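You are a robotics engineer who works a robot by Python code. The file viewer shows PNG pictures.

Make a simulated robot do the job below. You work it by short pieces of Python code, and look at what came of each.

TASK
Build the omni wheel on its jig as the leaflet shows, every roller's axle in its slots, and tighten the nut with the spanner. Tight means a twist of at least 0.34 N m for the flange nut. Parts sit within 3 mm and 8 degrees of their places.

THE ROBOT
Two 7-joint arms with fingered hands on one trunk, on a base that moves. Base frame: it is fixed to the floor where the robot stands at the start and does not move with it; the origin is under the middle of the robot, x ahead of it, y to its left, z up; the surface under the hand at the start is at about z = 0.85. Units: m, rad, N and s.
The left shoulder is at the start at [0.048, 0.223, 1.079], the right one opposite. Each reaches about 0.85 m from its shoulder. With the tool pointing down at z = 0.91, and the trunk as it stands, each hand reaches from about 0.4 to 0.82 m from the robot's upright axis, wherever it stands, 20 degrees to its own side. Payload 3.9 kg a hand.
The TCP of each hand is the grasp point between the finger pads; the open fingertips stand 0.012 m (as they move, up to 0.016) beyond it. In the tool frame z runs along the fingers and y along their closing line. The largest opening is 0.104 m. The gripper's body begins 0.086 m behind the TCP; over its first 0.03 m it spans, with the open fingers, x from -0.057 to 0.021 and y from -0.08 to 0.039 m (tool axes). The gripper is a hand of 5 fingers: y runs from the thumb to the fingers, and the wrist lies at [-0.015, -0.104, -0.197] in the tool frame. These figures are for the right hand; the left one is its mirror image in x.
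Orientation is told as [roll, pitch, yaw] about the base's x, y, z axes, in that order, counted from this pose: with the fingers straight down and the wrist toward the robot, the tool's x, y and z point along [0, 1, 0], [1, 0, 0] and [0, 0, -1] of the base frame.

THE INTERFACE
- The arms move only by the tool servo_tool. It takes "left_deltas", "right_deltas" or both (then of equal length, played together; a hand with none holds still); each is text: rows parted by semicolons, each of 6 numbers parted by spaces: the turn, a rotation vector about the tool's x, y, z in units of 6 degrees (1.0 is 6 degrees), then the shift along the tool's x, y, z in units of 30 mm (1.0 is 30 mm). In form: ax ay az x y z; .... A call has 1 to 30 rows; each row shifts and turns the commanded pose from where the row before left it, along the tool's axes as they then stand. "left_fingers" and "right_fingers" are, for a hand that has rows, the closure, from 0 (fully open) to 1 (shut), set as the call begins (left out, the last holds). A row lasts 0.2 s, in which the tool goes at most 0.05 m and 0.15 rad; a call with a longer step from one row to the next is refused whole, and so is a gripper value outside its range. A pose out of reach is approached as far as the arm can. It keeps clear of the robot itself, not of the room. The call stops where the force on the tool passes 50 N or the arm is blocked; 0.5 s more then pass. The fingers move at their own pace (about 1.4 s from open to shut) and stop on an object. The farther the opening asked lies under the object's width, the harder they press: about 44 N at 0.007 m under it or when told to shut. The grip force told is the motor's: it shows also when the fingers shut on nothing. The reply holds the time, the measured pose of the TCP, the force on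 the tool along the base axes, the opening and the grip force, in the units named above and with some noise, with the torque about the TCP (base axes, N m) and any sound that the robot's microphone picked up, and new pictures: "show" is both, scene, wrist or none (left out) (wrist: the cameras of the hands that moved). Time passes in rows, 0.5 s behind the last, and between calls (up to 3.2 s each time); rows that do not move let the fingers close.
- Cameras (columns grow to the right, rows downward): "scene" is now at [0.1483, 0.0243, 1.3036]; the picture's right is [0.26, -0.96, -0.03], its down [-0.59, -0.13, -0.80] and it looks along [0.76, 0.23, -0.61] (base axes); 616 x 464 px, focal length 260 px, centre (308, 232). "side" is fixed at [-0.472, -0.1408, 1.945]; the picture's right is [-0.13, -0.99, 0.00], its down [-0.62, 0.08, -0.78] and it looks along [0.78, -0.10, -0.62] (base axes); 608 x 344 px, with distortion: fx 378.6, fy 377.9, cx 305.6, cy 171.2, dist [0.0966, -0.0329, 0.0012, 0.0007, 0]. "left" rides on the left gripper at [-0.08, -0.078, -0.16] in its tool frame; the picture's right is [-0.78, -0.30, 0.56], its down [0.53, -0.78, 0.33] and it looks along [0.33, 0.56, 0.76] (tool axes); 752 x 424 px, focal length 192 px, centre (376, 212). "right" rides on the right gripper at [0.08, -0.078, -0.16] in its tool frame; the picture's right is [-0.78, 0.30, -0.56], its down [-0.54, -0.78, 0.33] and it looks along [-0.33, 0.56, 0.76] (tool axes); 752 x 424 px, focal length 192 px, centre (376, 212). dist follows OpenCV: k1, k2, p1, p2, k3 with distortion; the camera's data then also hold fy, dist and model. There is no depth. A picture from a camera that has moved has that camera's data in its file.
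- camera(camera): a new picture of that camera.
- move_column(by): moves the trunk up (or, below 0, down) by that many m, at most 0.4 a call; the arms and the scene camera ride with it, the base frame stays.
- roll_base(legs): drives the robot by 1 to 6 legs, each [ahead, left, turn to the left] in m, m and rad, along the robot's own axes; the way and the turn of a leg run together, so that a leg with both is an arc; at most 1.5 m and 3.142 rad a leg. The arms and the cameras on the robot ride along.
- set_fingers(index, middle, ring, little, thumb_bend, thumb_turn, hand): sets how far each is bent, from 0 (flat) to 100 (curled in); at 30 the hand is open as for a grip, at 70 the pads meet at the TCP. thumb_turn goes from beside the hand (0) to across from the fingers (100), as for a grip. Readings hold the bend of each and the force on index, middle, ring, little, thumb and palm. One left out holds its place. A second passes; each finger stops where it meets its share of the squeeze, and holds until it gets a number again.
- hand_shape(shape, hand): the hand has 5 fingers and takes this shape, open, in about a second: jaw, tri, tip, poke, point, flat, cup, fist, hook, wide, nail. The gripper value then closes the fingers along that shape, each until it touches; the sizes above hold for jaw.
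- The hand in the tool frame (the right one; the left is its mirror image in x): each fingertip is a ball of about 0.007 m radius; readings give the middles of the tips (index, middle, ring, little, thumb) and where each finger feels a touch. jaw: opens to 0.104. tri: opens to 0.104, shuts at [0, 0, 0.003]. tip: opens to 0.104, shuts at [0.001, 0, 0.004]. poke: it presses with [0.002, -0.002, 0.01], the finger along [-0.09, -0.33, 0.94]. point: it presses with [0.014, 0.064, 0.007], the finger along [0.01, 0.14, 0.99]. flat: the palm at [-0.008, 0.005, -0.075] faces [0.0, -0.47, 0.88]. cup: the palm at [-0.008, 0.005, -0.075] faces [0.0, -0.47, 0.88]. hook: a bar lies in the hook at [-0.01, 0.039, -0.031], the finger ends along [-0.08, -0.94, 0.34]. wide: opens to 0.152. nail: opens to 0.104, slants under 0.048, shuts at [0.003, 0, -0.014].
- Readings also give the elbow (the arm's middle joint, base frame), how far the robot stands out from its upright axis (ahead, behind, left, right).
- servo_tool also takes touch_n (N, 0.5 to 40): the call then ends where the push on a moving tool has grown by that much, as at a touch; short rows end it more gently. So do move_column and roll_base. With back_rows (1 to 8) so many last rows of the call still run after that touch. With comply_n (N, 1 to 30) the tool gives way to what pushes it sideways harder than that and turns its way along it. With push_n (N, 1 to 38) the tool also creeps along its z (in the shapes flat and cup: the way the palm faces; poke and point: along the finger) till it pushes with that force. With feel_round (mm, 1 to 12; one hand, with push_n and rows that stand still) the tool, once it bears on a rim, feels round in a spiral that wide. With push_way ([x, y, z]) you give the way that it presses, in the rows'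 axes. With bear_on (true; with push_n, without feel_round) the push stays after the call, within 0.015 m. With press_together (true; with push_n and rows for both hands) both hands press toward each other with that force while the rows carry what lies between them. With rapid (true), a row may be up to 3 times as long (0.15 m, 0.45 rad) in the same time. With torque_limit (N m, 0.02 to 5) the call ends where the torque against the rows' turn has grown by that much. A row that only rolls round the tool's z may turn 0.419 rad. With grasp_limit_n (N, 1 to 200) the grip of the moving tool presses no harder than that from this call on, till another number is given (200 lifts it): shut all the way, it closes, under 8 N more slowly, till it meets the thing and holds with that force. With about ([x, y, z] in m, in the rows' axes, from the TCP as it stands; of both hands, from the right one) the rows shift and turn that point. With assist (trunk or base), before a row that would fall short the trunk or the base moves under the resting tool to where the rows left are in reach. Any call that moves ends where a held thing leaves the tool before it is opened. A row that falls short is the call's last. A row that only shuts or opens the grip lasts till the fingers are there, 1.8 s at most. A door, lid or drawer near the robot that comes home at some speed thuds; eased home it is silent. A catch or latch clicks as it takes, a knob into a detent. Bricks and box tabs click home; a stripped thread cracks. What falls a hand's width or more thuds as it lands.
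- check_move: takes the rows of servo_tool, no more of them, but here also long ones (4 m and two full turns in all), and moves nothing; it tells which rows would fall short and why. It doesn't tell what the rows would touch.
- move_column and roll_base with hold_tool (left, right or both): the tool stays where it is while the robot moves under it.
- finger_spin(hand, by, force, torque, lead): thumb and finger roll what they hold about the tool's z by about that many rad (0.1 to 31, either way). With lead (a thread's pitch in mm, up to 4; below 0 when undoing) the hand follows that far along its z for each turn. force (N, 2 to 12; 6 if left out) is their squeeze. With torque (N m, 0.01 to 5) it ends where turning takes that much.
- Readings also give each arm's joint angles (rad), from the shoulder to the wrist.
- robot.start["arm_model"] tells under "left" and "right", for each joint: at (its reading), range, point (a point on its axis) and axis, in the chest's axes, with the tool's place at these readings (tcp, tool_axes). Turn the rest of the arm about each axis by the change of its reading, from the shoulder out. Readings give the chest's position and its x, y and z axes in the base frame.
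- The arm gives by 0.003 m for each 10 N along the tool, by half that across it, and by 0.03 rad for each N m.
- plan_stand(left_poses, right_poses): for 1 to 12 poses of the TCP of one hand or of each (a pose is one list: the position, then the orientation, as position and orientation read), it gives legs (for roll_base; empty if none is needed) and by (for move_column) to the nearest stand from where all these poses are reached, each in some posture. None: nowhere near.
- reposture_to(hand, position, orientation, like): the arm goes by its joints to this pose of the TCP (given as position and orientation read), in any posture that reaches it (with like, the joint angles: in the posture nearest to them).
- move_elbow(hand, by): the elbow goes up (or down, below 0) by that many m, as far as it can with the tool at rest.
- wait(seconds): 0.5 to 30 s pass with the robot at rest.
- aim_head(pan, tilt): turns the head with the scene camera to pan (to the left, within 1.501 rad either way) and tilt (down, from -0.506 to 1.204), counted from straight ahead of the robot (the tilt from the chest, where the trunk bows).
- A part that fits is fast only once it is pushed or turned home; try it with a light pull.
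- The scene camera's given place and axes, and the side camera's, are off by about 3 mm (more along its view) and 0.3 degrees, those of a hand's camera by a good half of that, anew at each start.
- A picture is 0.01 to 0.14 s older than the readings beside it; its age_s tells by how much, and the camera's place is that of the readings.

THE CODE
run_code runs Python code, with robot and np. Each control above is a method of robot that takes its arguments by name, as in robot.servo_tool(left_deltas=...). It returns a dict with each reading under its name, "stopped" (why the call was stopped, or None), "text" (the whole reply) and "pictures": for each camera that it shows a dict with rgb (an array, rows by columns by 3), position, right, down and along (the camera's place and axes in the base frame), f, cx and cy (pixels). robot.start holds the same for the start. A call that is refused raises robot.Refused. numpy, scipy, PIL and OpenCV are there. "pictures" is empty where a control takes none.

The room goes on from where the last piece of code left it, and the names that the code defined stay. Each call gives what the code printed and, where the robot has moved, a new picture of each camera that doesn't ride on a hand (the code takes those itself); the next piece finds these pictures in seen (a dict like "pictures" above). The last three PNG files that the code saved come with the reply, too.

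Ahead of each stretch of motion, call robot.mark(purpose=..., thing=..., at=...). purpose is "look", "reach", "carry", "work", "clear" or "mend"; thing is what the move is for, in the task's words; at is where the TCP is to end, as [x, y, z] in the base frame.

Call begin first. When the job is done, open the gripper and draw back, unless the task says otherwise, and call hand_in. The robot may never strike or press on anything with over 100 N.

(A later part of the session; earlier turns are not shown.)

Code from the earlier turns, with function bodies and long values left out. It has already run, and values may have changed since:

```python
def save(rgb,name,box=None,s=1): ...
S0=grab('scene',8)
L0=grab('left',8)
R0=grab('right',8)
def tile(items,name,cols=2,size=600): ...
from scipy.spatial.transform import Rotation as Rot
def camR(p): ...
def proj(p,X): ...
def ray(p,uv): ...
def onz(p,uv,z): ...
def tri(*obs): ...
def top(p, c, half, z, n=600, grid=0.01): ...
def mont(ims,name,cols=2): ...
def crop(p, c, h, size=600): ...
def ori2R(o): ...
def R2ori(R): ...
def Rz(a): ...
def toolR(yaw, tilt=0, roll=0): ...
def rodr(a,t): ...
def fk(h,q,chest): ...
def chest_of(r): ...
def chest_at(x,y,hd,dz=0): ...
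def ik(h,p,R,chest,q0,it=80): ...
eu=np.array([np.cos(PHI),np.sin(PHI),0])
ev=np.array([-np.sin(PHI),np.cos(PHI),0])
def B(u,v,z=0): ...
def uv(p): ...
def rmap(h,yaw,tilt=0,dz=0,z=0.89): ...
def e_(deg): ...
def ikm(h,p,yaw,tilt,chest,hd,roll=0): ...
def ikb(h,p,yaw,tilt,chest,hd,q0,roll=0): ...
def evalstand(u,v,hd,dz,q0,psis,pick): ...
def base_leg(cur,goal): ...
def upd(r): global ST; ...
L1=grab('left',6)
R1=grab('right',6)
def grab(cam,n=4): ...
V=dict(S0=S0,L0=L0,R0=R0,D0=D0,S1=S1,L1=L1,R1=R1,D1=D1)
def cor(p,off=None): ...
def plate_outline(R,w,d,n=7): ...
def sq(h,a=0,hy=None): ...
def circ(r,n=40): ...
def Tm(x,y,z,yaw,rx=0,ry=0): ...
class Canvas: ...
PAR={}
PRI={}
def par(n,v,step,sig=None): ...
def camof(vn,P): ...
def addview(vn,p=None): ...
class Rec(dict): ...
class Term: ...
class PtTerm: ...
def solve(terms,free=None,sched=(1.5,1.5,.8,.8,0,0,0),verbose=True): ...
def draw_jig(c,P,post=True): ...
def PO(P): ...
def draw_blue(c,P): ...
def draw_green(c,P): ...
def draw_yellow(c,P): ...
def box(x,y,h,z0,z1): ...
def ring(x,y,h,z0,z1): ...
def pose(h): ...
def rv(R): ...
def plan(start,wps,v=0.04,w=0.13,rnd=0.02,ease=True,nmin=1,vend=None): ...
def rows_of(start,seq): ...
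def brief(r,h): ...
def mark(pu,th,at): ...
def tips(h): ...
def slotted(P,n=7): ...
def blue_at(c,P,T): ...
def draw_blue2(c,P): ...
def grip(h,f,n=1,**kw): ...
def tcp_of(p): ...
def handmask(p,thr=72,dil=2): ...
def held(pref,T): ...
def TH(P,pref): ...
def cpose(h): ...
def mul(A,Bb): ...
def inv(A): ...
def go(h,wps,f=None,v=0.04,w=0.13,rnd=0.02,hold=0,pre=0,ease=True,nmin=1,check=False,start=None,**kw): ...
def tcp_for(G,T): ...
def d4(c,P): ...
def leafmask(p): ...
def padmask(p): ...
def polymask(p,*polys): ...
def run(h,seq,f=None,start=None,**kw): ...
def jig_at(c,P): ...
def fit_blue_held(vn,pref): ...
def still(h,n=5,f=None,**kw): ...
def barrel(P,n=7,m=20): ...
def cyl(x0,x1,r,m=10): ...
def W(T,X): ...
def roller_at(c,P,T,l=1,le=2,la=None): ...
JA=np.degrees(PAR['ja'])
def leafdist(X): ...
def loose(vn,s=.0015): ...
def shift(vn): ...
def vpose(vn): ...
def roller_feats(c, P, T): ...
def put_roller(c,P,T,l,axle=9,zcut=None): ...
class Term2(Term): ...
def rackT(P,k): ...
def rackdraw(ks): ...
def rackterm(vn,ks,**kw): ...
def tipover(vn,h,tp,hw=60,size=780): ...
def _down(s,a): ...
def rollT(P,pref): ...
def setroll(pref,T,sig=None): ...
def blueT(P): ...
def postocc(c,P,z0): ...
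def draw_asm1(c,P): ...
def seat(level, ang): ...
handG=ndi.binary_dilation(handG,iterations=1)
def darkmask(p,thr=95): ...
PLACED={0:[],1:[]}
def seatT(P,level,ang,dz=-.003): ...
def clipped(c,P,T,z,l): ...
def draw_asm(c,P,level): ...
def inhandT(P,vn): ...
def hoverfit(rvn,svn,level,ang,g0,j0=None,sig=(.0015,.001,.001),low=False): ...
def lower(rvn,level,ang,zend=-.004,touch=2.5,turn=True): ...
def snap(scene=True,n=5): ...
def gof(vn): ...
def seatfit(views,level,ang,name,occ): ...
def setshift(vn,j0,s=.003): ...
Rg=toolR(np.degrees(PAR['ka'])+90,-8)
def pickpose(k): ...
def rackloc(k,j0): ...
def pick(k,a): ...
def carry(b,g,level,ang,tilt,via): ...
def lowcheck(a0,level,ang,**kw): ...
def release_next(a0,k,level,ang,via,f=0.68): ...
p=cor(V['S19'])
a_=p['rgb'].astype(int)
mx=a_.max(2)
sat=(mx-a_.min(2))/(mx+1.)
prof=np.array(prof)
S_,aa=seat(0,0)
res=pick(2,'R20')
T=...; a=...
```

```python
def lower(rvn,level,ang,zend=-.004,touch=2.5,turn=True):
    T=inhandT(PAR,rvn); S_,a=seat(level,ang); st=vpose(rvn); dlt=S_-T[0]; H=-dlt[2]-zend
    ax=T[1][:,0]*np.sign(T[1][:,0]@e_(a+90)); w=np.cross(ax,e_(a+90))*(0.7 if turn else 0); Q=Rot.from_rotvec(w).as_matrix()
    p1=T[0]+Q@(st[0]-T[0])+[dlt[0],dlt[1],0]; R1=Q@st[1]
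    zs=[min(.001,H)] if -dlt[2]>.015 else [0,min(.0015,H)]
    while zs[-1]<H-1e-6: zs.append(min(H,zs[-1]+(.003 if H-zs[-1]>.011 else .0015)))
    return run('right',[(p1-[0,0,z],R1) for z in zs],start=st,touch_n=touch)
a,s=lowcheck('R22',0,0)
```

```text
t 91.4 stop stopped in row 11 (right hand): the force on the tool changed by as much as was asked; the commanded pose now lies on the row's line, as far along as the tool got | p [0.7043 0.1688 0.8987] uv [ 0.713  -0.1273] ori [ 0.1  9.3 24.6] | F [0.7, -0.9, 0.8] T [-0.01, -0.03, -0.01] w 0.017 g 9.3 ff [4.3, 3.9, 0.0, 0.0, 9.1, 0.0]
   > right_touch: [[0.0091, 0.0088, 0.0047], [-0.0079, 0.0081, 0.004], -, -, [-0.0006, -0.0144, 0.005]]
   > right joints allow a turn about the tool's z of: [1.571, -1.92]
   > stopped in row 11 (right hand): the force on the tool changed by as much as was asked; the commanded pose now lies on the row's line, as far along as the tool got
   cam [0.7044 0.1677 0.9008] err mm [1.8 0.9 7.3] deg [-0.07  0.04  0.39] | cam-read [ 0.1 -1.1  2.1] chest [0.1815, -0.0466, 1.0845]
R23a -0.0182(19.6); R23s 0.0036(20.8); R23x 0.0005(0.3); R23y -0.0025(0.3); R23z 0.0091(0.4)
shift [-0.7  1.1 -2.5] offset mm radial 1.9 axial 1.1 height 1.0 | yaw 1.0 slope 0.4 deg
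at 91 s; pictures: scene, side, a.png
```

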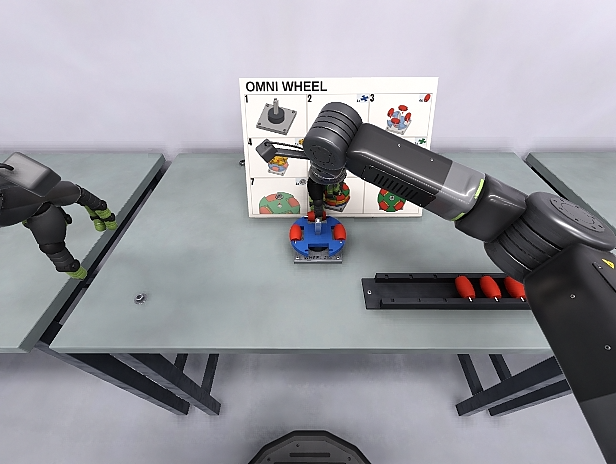

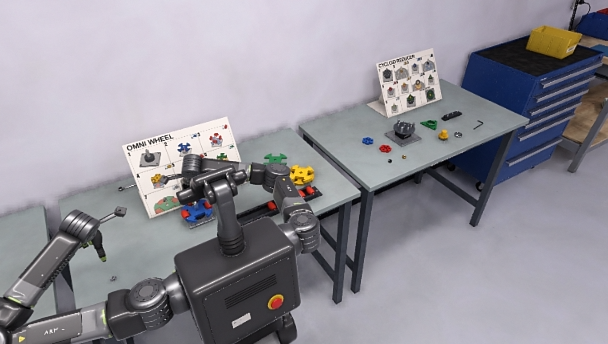

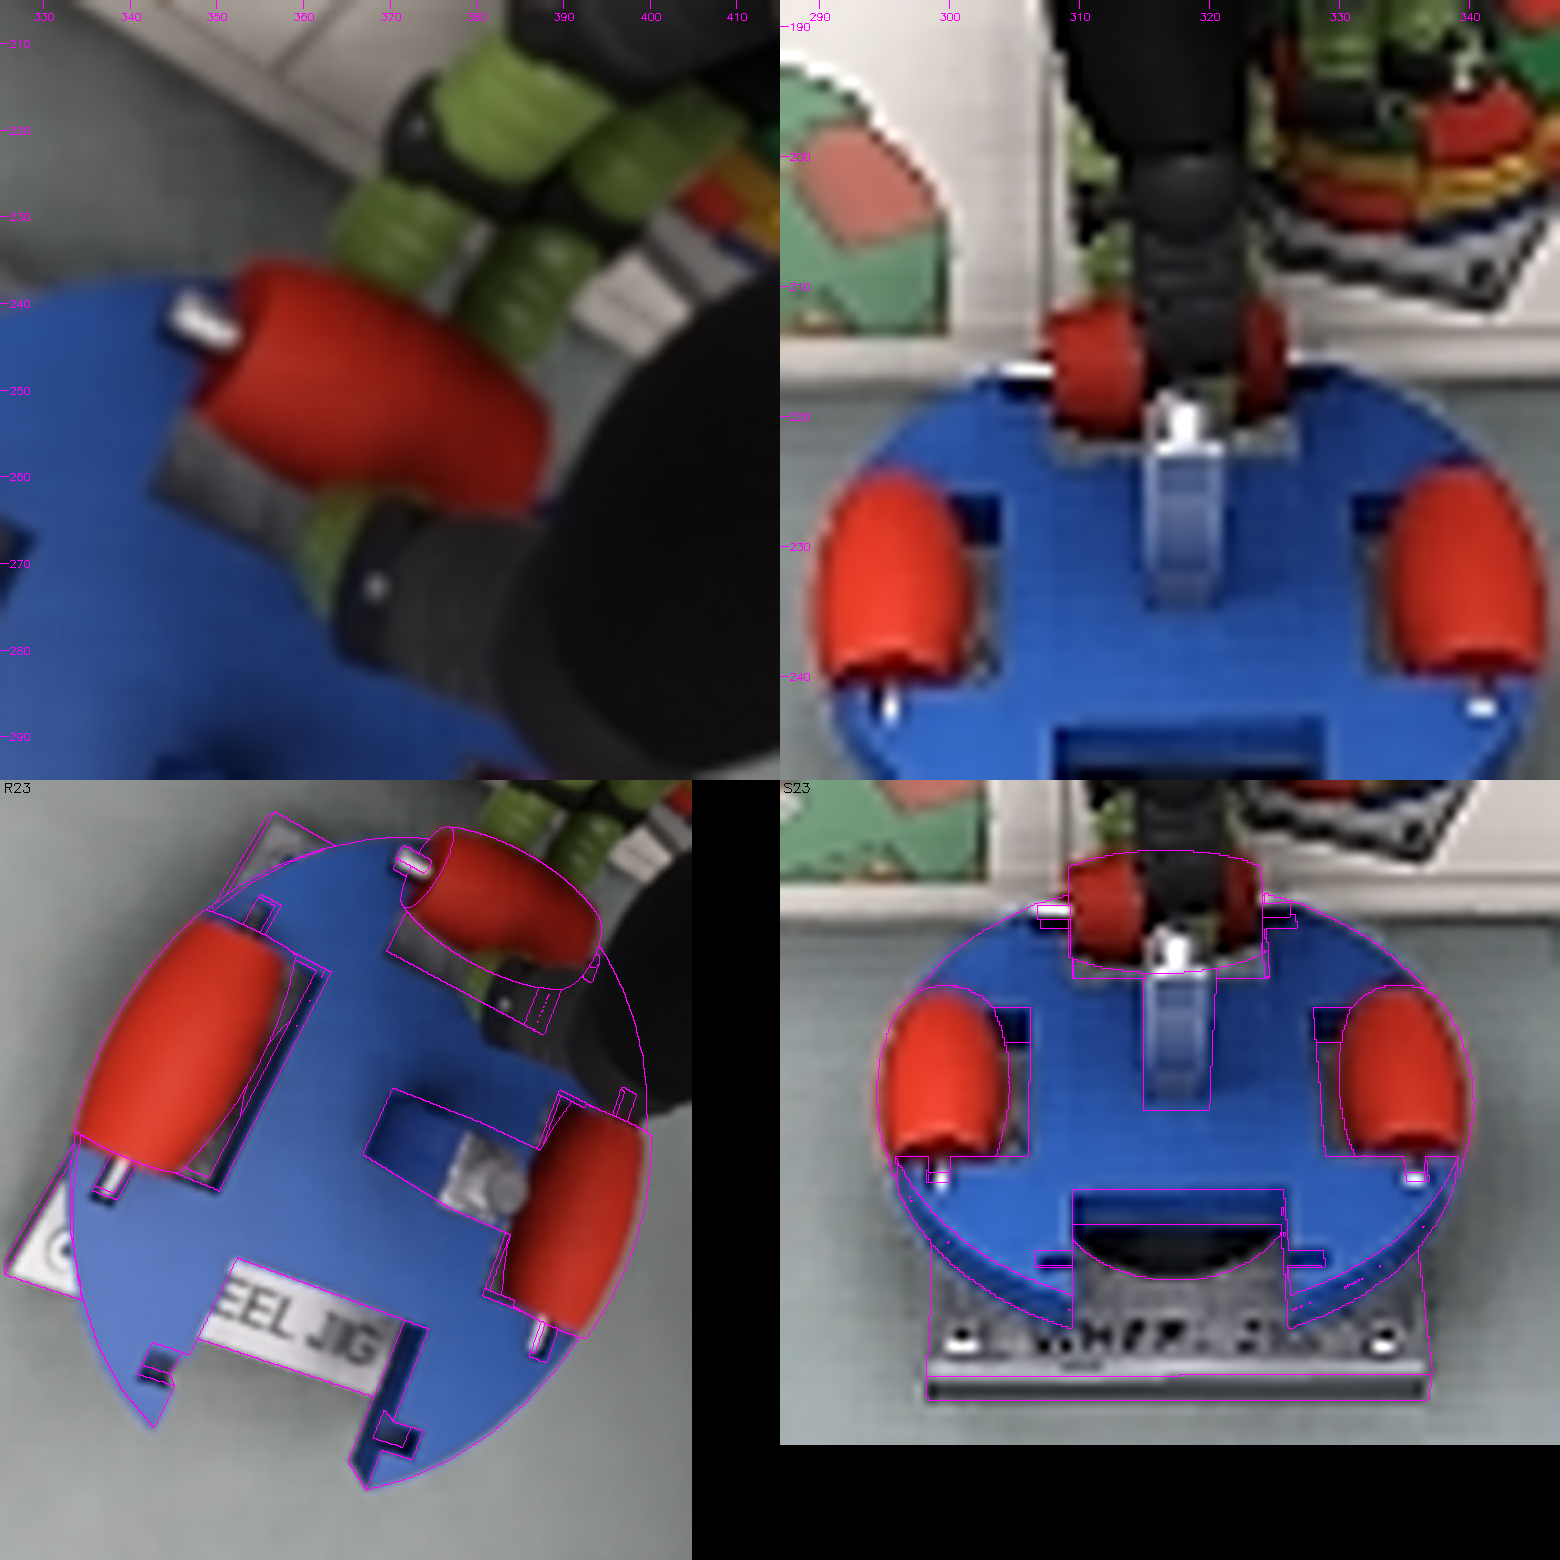

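```python
def refit_plate(ts,level,views):
    pn='p' if level==0 else 'q'
    PRI[pn+'a']=(PAR['ja']+(0 if level==0 else np.pi/4),.04); PRI[pn+'x']=(PAR['jx'],.0004); PRI[pn+'y']=(PAR['jy'],.0004)
    solve(ts,free=lambda n:n in(pn+'a',pn+'x',pn+'y') or any(n.startswith(v) for v in views),sched=(0,0,0),verbose=lambda n:n[0]==pn)
def report(rvn,level,ang):
    T=inhandT(PAR,rvn); S_,a=seat(level,ang); dlt=T[0]-S_; ax=T[1][:,0]*np.sign(T[1][:,0]@e_(a+90))
    print('offset mm radial %.1f axial %.1f height %.1f | yaw %.1f'%(dlt@e_(a)*1e3,dlt@e_(a+90)*1e3,dlt[2]*1e3,np.degrees(-np.arcsin(ax@e_(a))))); return dlt
ts,T=hoverfit(a,s,0,0,gof('R22'),shift(a),sig=(.0005,.0005,.0005))
refit_plate(ts,0,[a,s]); dlt=report(a,0,0)
st=vpose(a); d=-dlt*[1,1,0]
r=run('right',[(st[0]+d*.6,st[1]),(st[0]+d,st[1]),(st[0]+d-[0,0,.0007],st[1])],start=st,touch_n=3)
a0=a; a,s=snap(); ts,T=hoverfit(a,s,0,0,gof(a0),shift(a0),sig=(.0005,.0005,.0005)); refit_plate(ts,0,[a,s]); report(a,0,0)
mont([crop(V[a],(370,250),45,780),crop(V[s],seat(0,0)[0],30,780)],'a.png')
```

```text
R23a -0.0188(21.2); R23s -0.0000(21.5); R23x 0.0004(0.3); R23y -0.0025(0.3); R23z 0.0091(0.4)
shift [-0.7  1.2 -2.3] offset mm radial 1.9 axial 1.0 height 1.2 | yaw 1.0 slope 0.2 deg
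pa 0.4403(2.4); px 0.6550(0.1); py 0.1464(0.1)
offset mm radial 2.4 axial 0.1 height 1.7 | yaw 0.4
t 92.2 stop None | p [0.7019 0.1666 0.8991] uv [ 0.7099 -0.1283] ori [ 0.1  9.3 24.6] | F [0.0, -0.2, 0.5] T [0.03, 0.02, -0.02] w 0.0173 g 8.7 ff [5.6, 3.0, 0.0, 0.0, 8.9, 0.0]
   > right_touch: [[0.0077, 0.0094, 0.0052], [-0.0078, 0.0088, 0.0042], -, -, [0.0008, -0.0141, 0.0055]]
   > right joints allow a turn about the tool's z of: [1.571, -2.094]
   cam [0.7013 0.1651 0.9011] err mm [ 0.  -2.7  2.7] deg [ 0.09 -0.04  0.03] | cam-read [-0.6 -1.5  2. ] chest [0.1814, -0.0466, 1.0845]
R24a 0.0063(21.1); R24s -0.0109(21.4); R24x 0.0004(0.3); R24y -0.0023(0.3); R24z 0.0091(0.4)
shift [ 0.   1.9 -1.7] offset mm radial -0.1 axial -0.6 height 2.1 | yaw -1.1 slope -0.6 deg
pa 0.4354(2.5); px 0.6549(0.1); py 0.1464(0.1)
offset mm radial 0.0 axial -0.1 height 2.2 | yaw -0.9
at 92 s; pictures: scene, side, a.png
```

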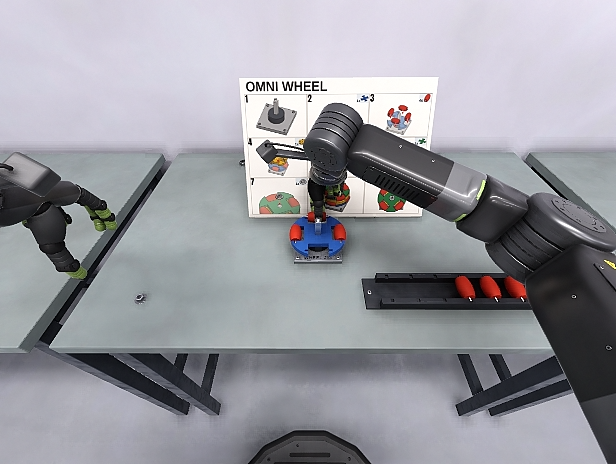

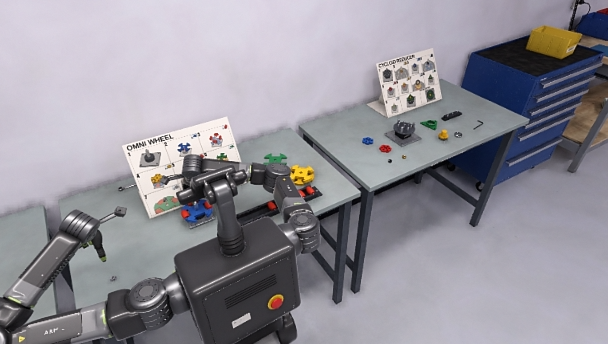

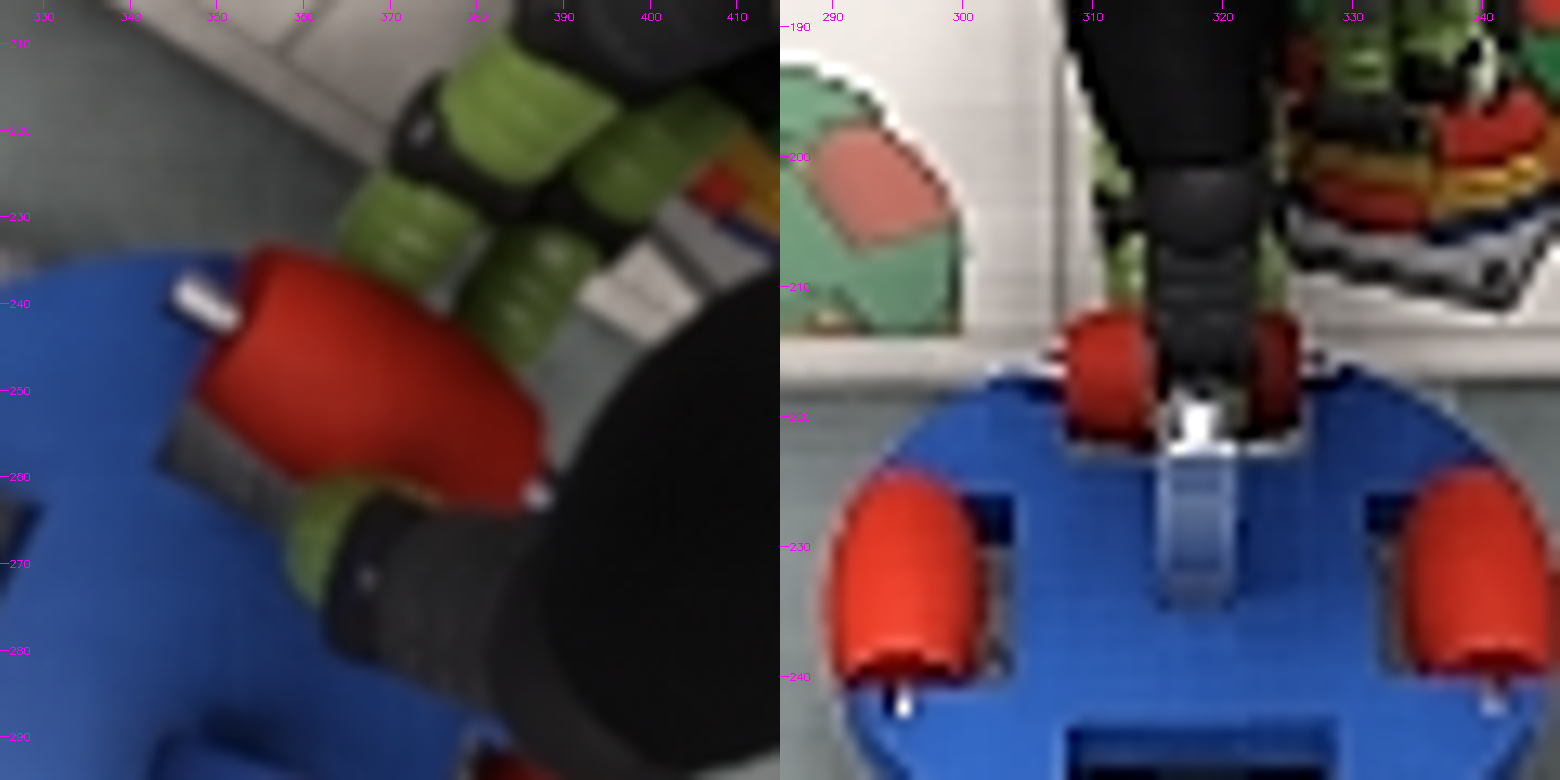

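```python
a=release_next(a,3,0,0,lambda st,pg:[(np.r_[st[0][:2]-.004*ev[:2],.965],st[1]),(np.r_[(.5*pg+.5*st[0])[:2],.965]-.015*eu,toolR(JA+45,-8)),(pg+[0,0,.05],Rg)],f=0.73)
```

```text
t 93.8 stop None | p [0.7023 0.1664 0.8991] uv [ 0.7102 -0.1287] ori [ 0.1  9.3 24.4] | F [-0.3, 1.0, -0.4] T [0.0, -0.01, -0.02] w 0.0267 g 0.1 ff [0.0, 0.2, 0.0, 0.1, 0.1, 0.1]
   > left_mean force: [-0.02, -0.16, 0.01]
   > right_mean force: [-0.12, 0.09, 0.27]
   > right joints allow a turn about the tool's z of: [1.571, -2.094]
   tips [[0.0093, 0.021, 0.0039], [-0.0092, 0.0207, 0.0043], [0.0007, -0.0224, 0.003]]
seated: radial -0.8 axial -0.4 height -3.1 | yaw -1.1 slope 0.2
t 97.8 stop None | p [ 0.6521 -0.1458  0.9003] uv [ 0.5392 -0.3947] ori [ -0.3   7.8 114.3] | F [0.3, 0.0, -0.8] T [-0.03, -0.01, 0.03] w 0.0311 g 0.1 ff [0.0, 0.1, 0.0, 0.0, 0.1, 0.0]
   > right joints allow a turn about the tool's z of: [3.316, -2.443]
   cam [ 0.6538 -0.1447  0.9011] err mm [-1.7  1.  -0.4] deg [ 0.22 -0.21 -0.11] | read err [-4.   0.5 -1.1] cam-read [1.7 1.1 0.8] q [1.237, 1.211, -0.901, 1.941, 1.894, -1.511, -0.864]
R26 shift [-1.5 -4.4 -0.4] to go mm [  3.2   3.4 -23.2] roller in tool [-4.2  3.4 31.6]
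at 98 s; pictures: scene, side, a.png
```

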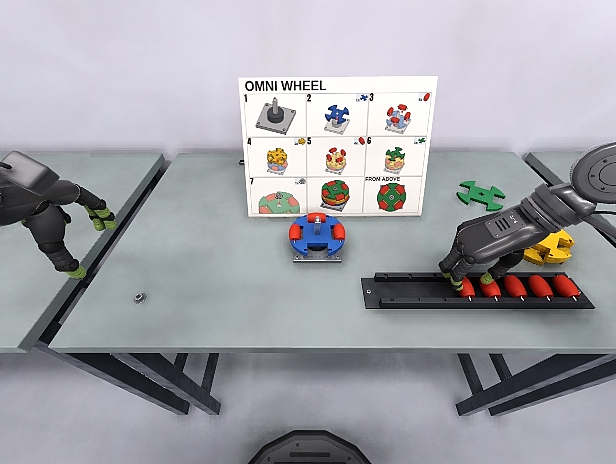

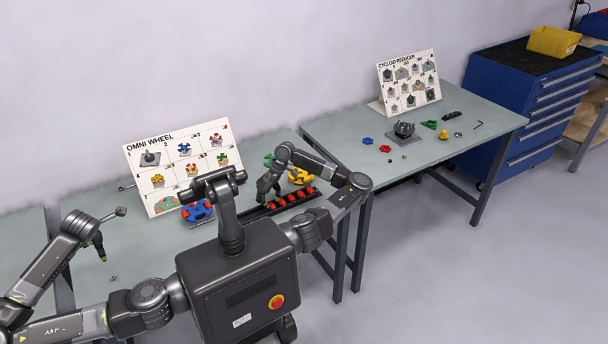

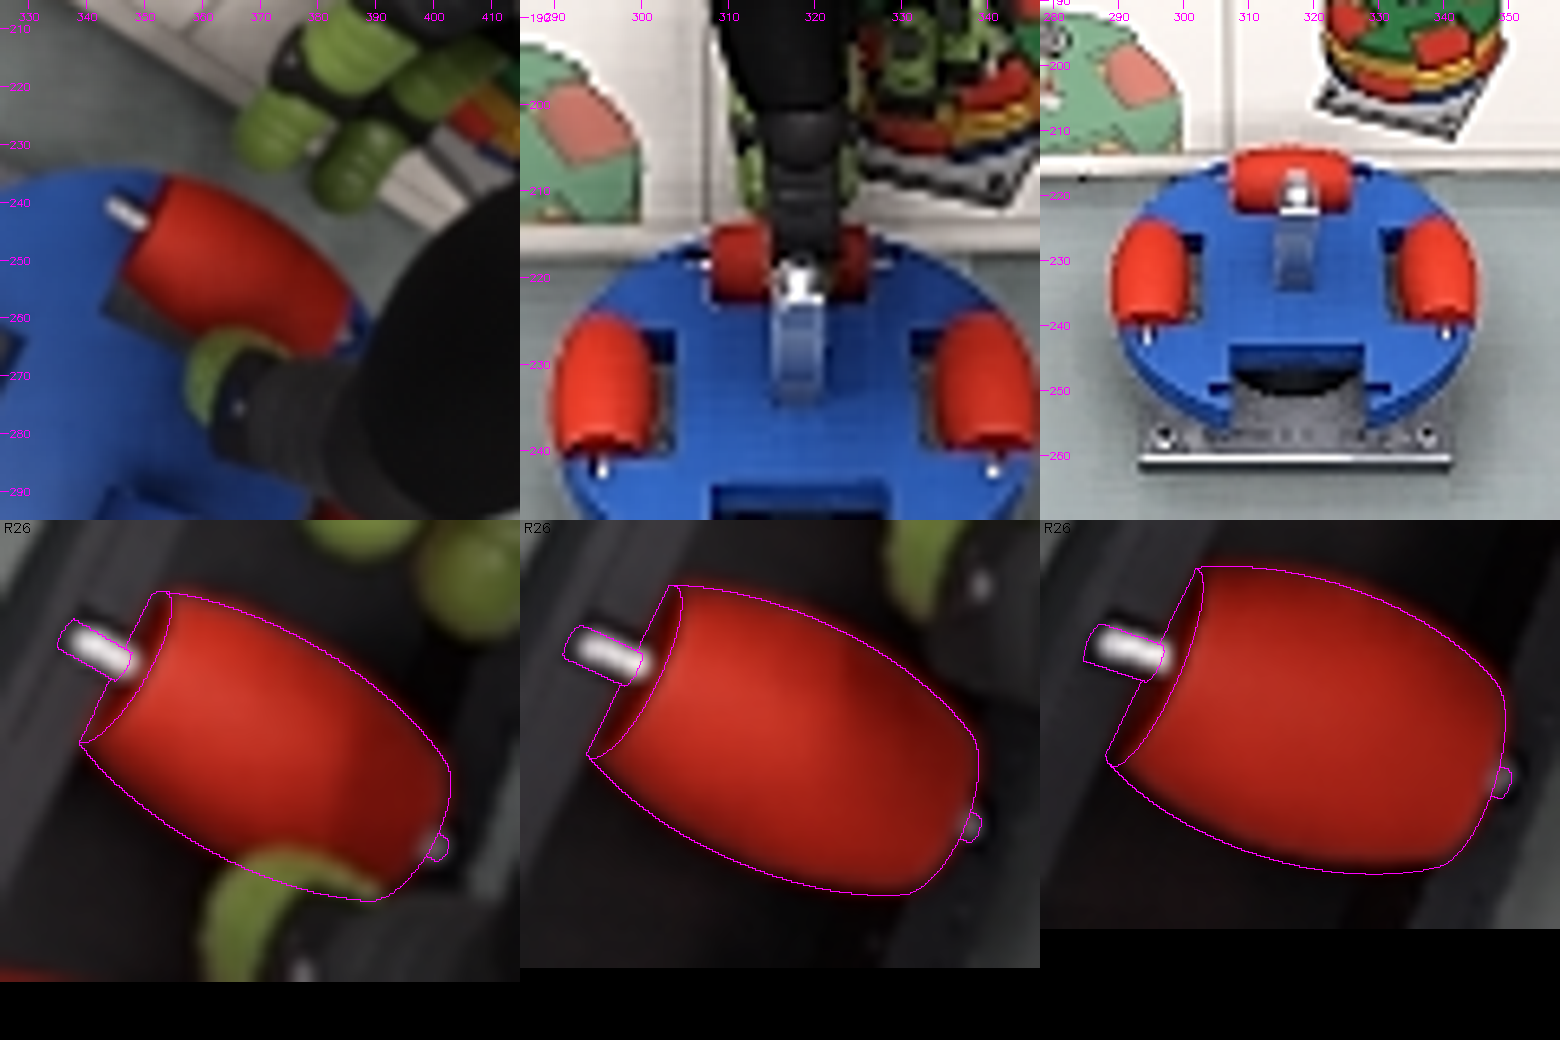

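```python
res=pick(3,'R26')
if res:
    b,g=res
    S_,aa=seat(0,180)
    a,s=carry(b,g,0,180,20,lambda hov,Rt,st:[(np.r_[(0.55*hov+0.45*st[0])[:2],0.945]-.02*eu,toolR(JA+40,8)),(hov+[0,0,.022]-.02*eu,Rt)])
    ts,T=hoverfit(a,s,0,180,g,shift('R22'))
    mont([crop(V[a],(370,235),70,780),crop(V[s],S_,40,780)]+[t.show(780) for t in ts],'a.png')
```

```text
t 99.3 stop None | p [ 0.6585 -0.1429  0.8788] uv [ 0.5462 -0.3946] ori [  0.2   8.  114.1] | F [0.3, -0.3, 0.7] T [0.02, -0.02, 0.03] w 0.0311 g 0.0 ff [0.0, 0.1, 0.1, 0.0, 0.0, 0.0]
   > right joints allow a turn about the tool's z of: [3.316, -2.443]
   cam [ 0.6593 -0.1421  0.8791] err mm [3.9 3.6 1.6] deg [ 0.06  0.24 -0.05] | read err [ 3.2 -0.5  1.7] cam-read [0.8 0.8 0.3] q [1.197, 1.192, -0.92, 1.915, 1.859, -1.48, -0.892]
t 100.5 stop None | p [ 0.658  -0.1426  0.8787] uv [ 0.5459 -0.3941] ori [  0.2   8.  114.1] | F [0.5, 0.7, 1.1] T [0.0, -0.01, 0.02] w 0.0161 g 9.3 ff [5.4, 2.7, 0.0, 0.0, 8.5, 0.0]
   > left_mean force: [0.18, 0.19, 0.02]
   > right_mean force: [-0.05, 0.56, 0.54]
   > right_touch: [[0.0091, 0.011, 0.0049], [-0.0073, 0.0098, 0.0035], -, -, [-0.0002, -0.0129, 0.0053]]
   > right joints allow a turn about the tool's z of: [3.316, -2.443]
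   tips [[0.0087, 0.0161, 0.0047], [-0.0081, 0.0169, 0.0043], [-0.0005, -0.0184, 0.0033]]
R27 shift [-1.2 -4.9  0.2] roller in tool [ 1.2 -0.3 10.4]
t 104.7 stop None | p [0.6098 0.1275 0.9134] uv [ 0.6098 -0.1273] ori [ -0.3 -20.   25.4] | F [0.7, 0.0, -0.4] T [-0.03, 0.01, -0.01] w 0.0156 g 9.6 ff [6.0, 2.7, 0.0, 0.1, 8.8, 0.0]
   > right_touch: [[0.0087, 0.0111, 0.005], [-0.0077, 0.0099, 0.004], -, -, [0.0001, -0.0125, 0.0046]]
   > right joints allow a turn about the tool's z of: [0.175, -4.538]
   cam [0.6099 0.1273 0.9151] err mm [-0.8  2.8 -1.9] deg [-0.38 -0.08  0.13] | read err [-1.9 -0.5 -3. ] cam-read [ 0.1 -0.2  1.7] q [1.354, 0.365, -1.302, 2.208, 0.337, -1.888, 1.407]
R28a -0.0082(20.6); R28s -0.0070(19.8); R28x 0.0016(0.4); R28y -0.0010(0.5); R28z 0.0103(0.8)
shift [-1.6  0.9 -1.2] offset mm radial 0.4 axial -4.7 height 15.1 | yaw 0.4 slope 0.9 deg
at 105 s; pictures: scene, side, a.png
```

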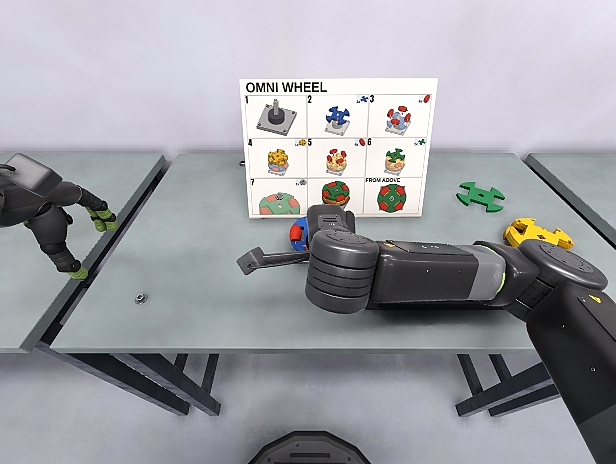

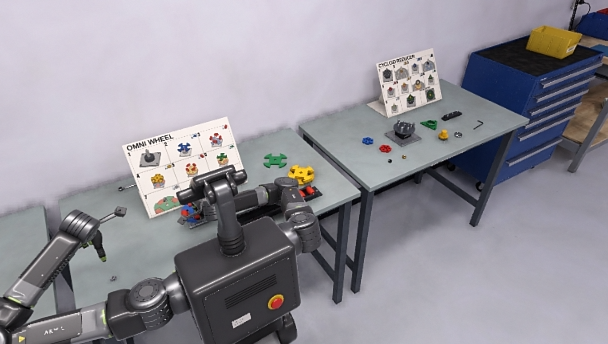

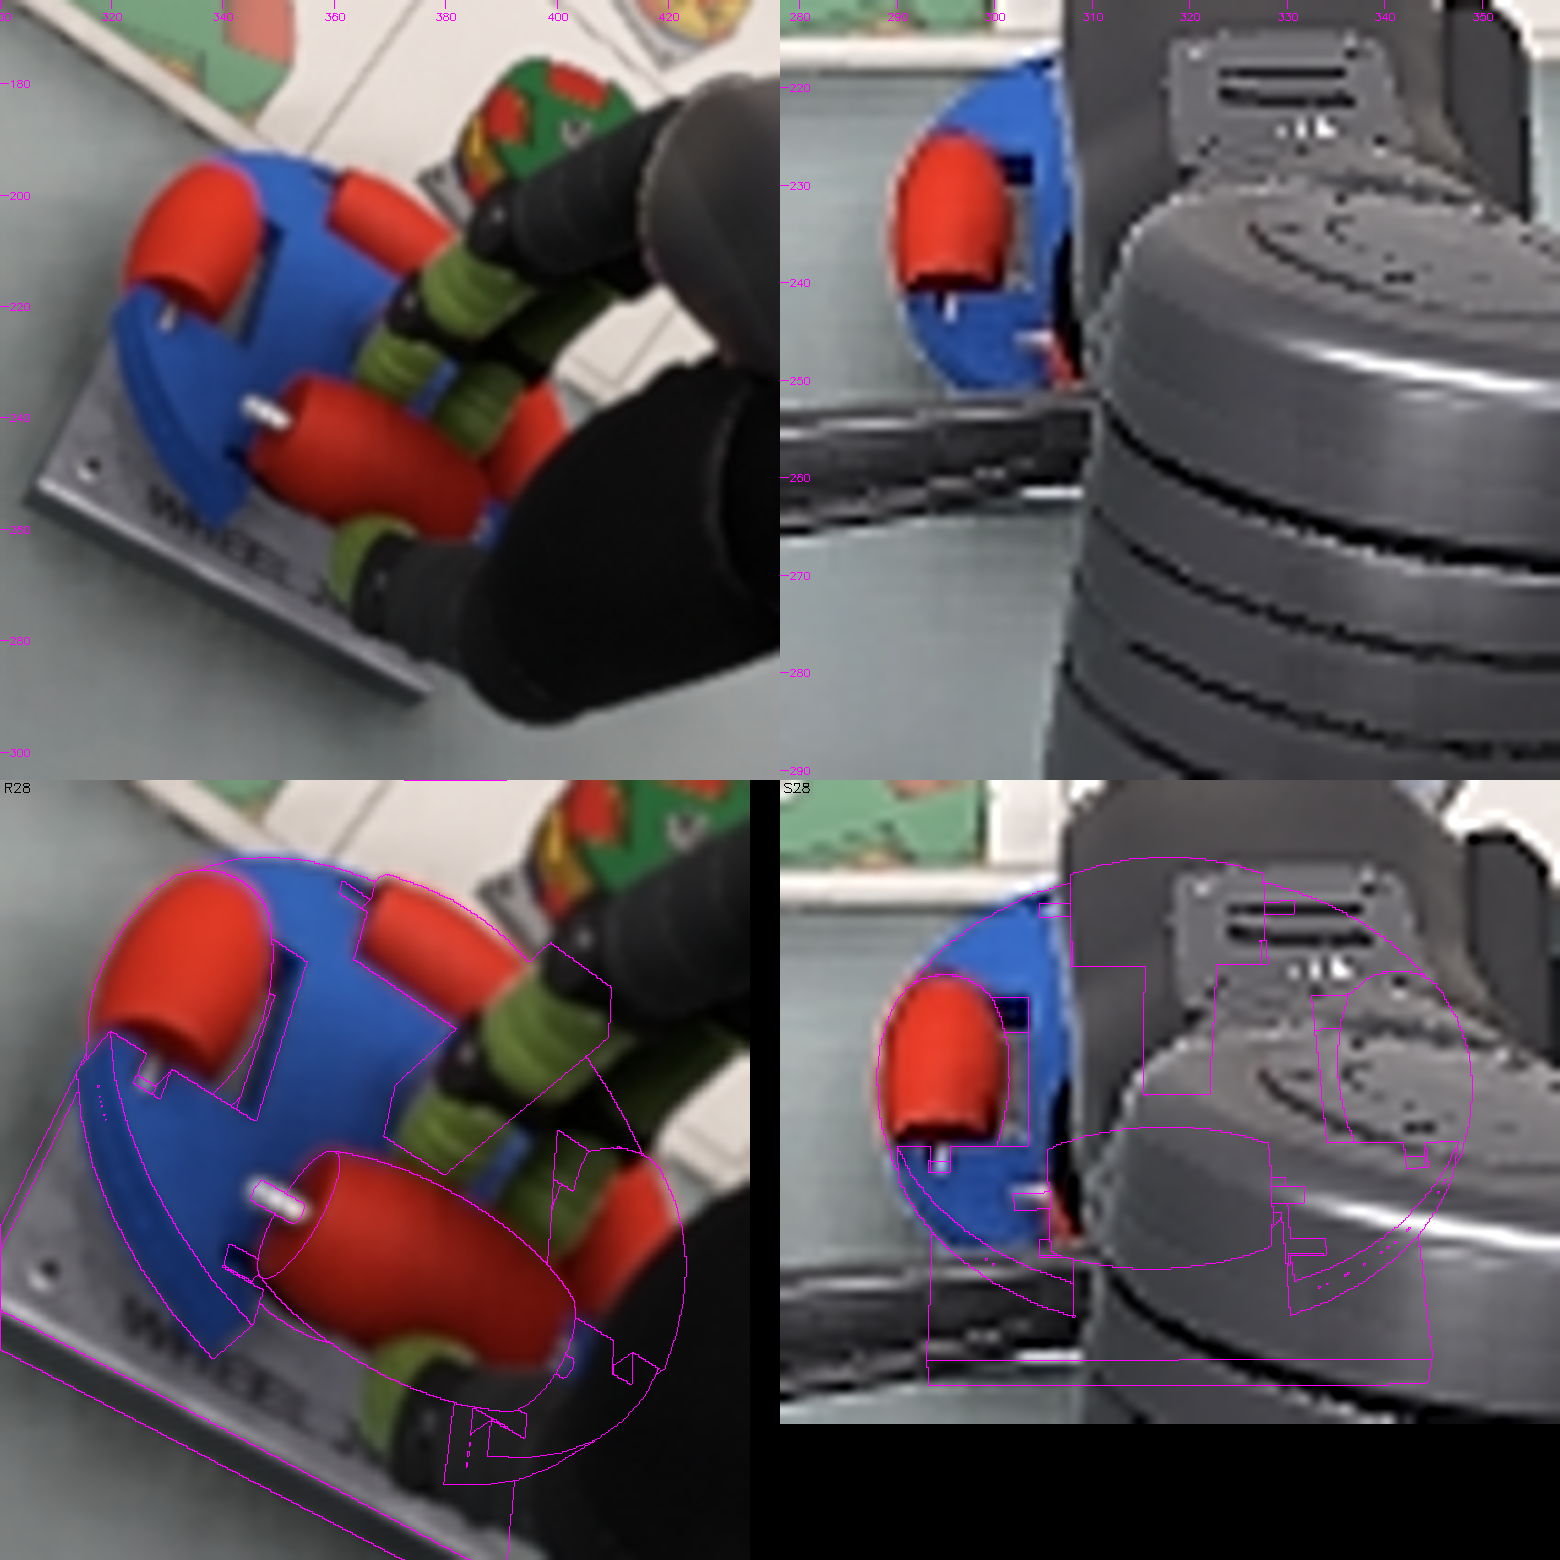

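```python
ts,T=hoverfit('R28',None,0,180,g,shift('R28'))
def lowcheck(a0,level,ang,scene=True,**kw):
    lower(a0,level,ang,**kw); a,s=snap()
    ts,T=hoverfit(a,s if scene else None,level,ang,gof(a0),shift(a0),sig=(.0005,.0005,.0005))
    refit_plate(ts,level,[a,s]); report(a,level,ang)
    S_=seat(level,ang)[0]
    mont([crop(V[a],(370,250),45,780),crop(V[s],S_,30,780) if scene else crop(grab('left'),(680,70),72,780)]+[t.show(780) for t in ts],'a.png')
    return a,s
a,s=lowcheck('R28',0,180,scene=False)
```

```text
R28a -0.0082(20.8); R28s -0.0080(19.9); R28x 0.0016(0.4); R28y -0.0010(0.5); R28z 0.0103(0.9)
shift [-2.7  1.   0. ] offset mm radial 1.4 axial -5.3 height 16.2 | yaw 0.4 slope 1.0 deg
t 107.2 stop stopped in row 10 (right hand): the force on the tool changed by as much as was asked; the commanded pose now lies on the row's line, as far along as the tool got | p [0.6145 0.1238 0.9002] uv [ 0.6127 -0.1326] ori [  0.7 -19.9  25.2] | F [-0.4, 0.4, 1.9] T [-0.02, -0.02, 0.0] w 0.0156 g 9.5 ff [6.7, 3.5, 0.1, 0.1, 9.0, 0.0]
   > right_touch: [[0.0093, 0.0103, 0.0049], [-0.0079, 0.0107, 0.0051], -, -, [0.0, -0.0122, 0.0045]]
   > right joints allow a turn about the tool's z of: [0.175, -4.538]
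   > stopped in row 10 (right hand): the force on the tool changed by as much as was asked; the commanded pose now lies on the row's line, as far along as the tool got
   cam [0.6131 0.1221 0.9011] err mm [ 2.5 -1.9  6.3] deg [0.34 0.1  0.27] | cam-read [-1.4 -1.7  0.9] chest [0.1807, -0.0471, 1.0853]
R29a -0.0092(19.5); R29s -0.0039(18.3); R29x 0.0017(0.3); R29y -0.0009(0.3); R29z 0.0103(0.4)
shift [-2.2  2.5  0.2] offset mm radial -0.7 axial -0.6 height 2.6 | yaw 0.5 slope -0.3 deg
pa 0.4193(12.2); px 0.6557(0.3); py 0.1464(0.3)
offset mm radial -1.0 axial 0.1 height 2.5 | yaw 1.4
at 107 s; pictures: scene, side, a.png
```

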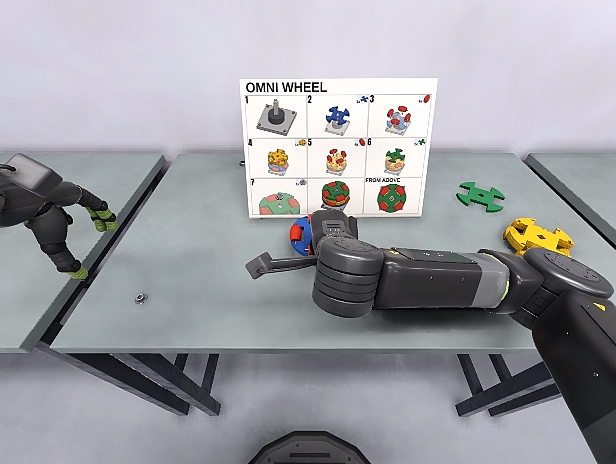

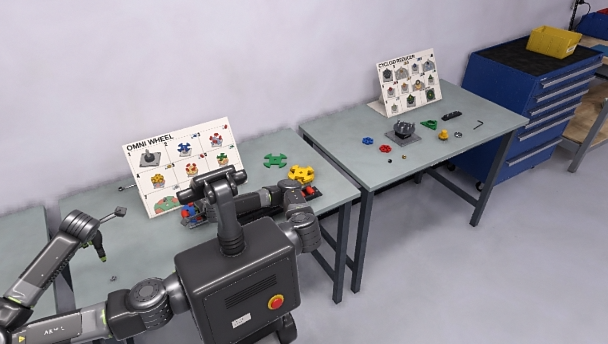

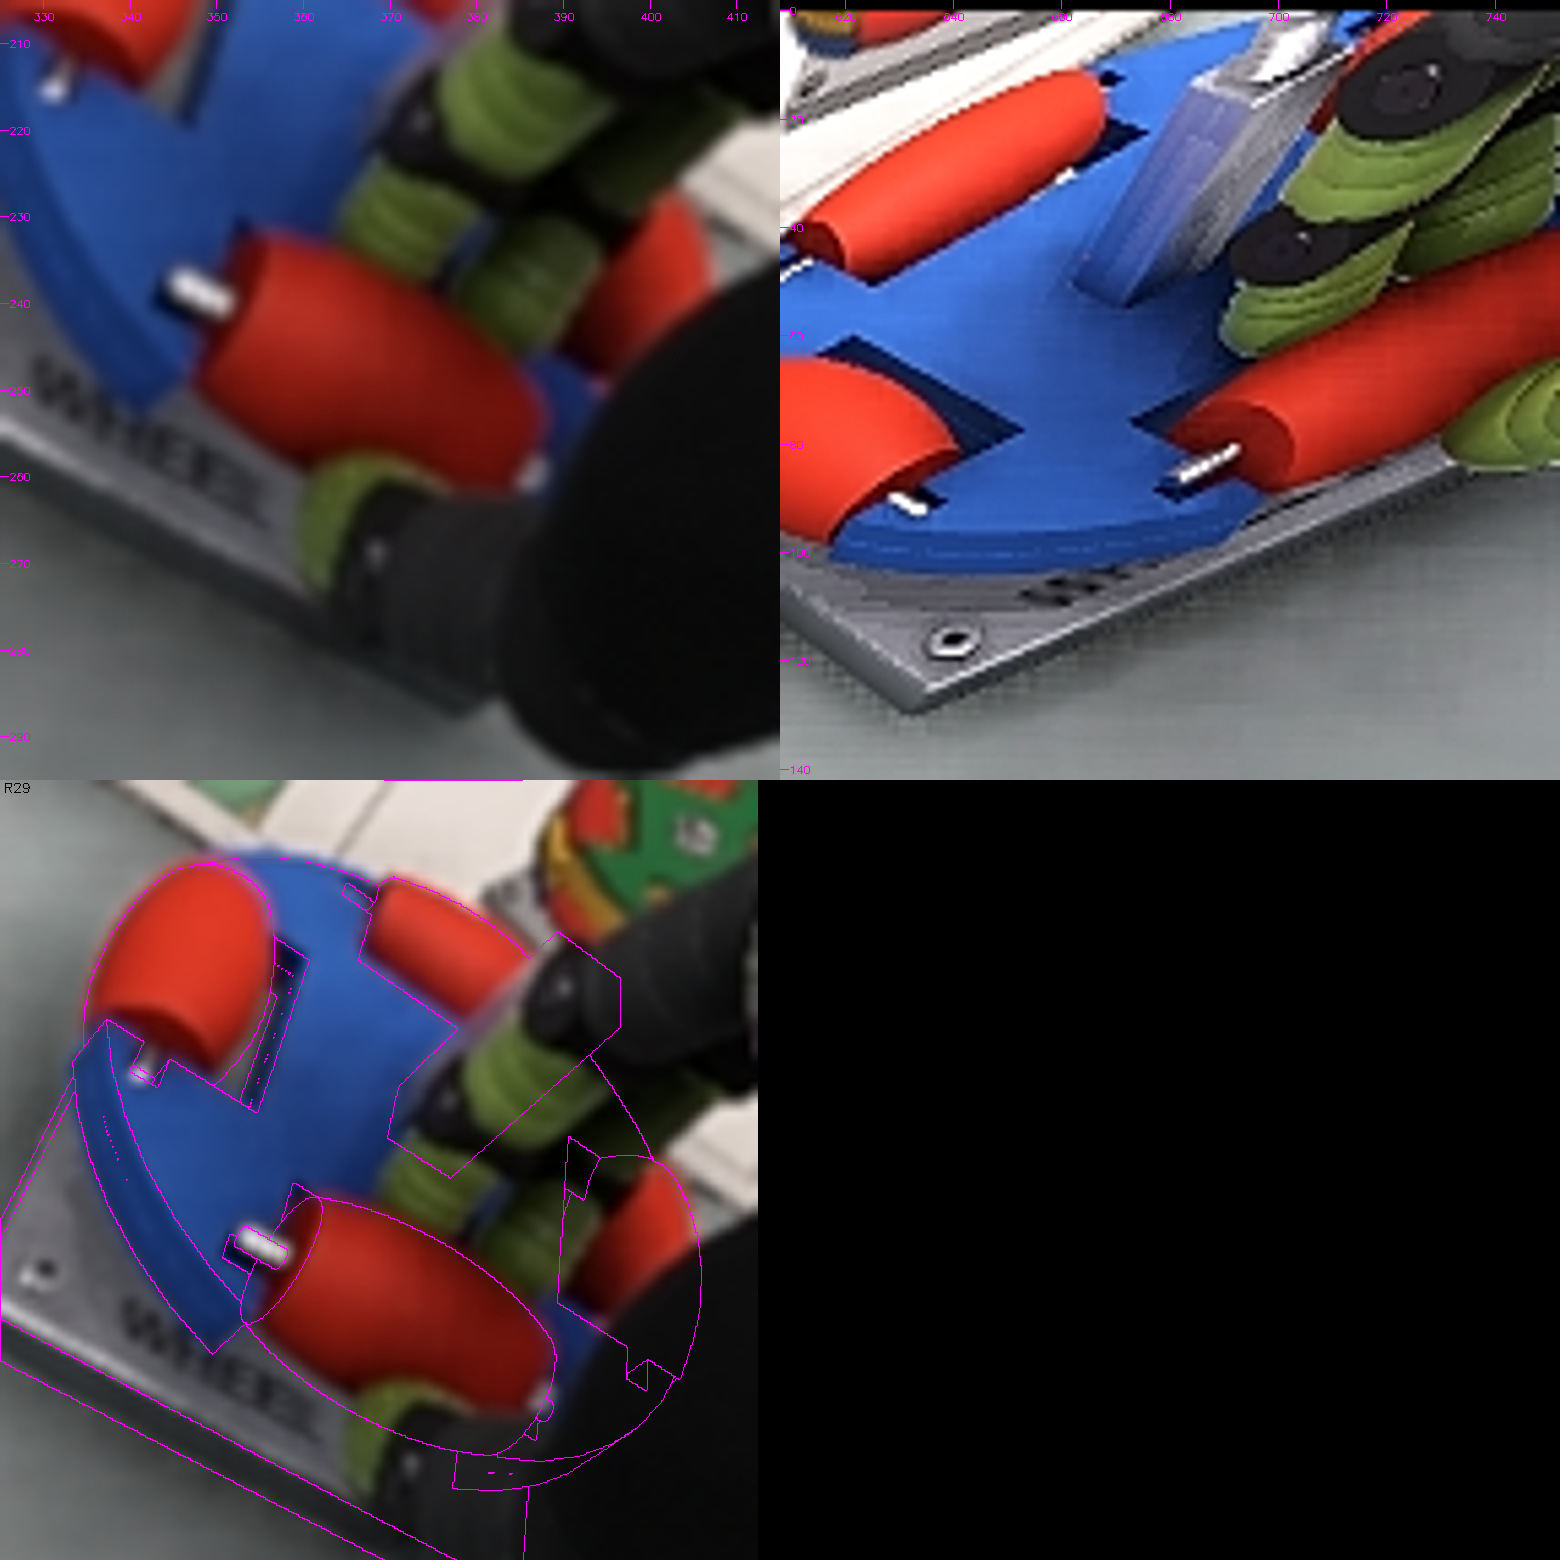

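```python
def nudge(a0,level,ang,down=.003,scene=True):
    T=inhandT(PAR,a0); S_,aa=seat(level,ang); st=vpose(a0); d=(S_-T[0])*[1,1,0]
    ax=T[1][:,0]*np.sign(T[1][:,0]@e_(aa+90)); Q=Rz(np.cross(ax,e_(aa+90))[2]*.6); p1=T[0]+Q@(st[0]-T[0])+d; R1=Q@st[1]
    n=int(round(down/.001))
    run('right',[(p1,R1),(p1,R1)]+[(p1-[0,0,.001*(i+1)],R1) for i in range(n)],start=st,touch_n=2.5)
    a,s=snap(); ts,T=hoverfit(a,s if scene else None,level,ang,gof(a0),shift(a0),sig=(.0005,.0005,.0005)); refit_plate(ts,level,[a,s]); report(a,level,ang)
    mont([crop(V[a],(370,250),45,780),crop(V[s],S_,30,780) if scene else crop(grab('left'),(680,70),72,780)],'a.png')
    return a,s
a,s=nudge(a,0,180,.004,scene=False)
```

```text
t 109.1 stop stopped in row 6 (right hand): the force on the tool changed by as much as was asked; the commanded pose now lies on the row's line, as far along as the tool got | p [0.6109 0.1239 0.8979] uv [ 0.6094 -0.131 ] ori [  0.5 -20.4  24. ] | F [-0.7, 0.3, 2.3] T [-0.07, 0.01, -0.02] w 0.0157 g 9.3 ff [5.6, 4.4, 0.1, 0.0, 9.0, 0.1]
   > right_touch: [[0.0091, 0.0107, 0.0045], [-0.0082, 0.0117, 0.0043], -, -, [-0.0009, -0.0122, 0.0051]]
   > right joints allow a turn about the tool's z of: [0.175, -4.538]
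   > stopped in row 6 (right hand): the force on the tool changed by as much as was asked; the commanded pose now lies on the row's line, as far along as the tool got
   cam [0.6125 0.1219 0.899 ] err mm [ 1.5 -2.5  1.8] deg [ 0.05 -0.41 -0.12] | cam-read [ 1.6 -2.   1.1] chest [0.1807, -0.0471, 1.0853]
R30a -0.0147(18.8); R30s -0.0244(19.1); R30x 0.0018(0.3); R30y -0.0005(0.3); R30z 0.0102(0.4)
shift [-1.5  3.3 -1.1] offset mm radial -0.6 axial -0.8 height -0.7 | yaw 0.4 slope 1.1 deg
pa 0.4091(12.3); px 0.6556(0.3); py 0.1463(0.3)
offset mm radial -0.3 axial -0.7 height -0.2 | yaw 1.0
at 109 s; pictures: scene, side, a.png
```

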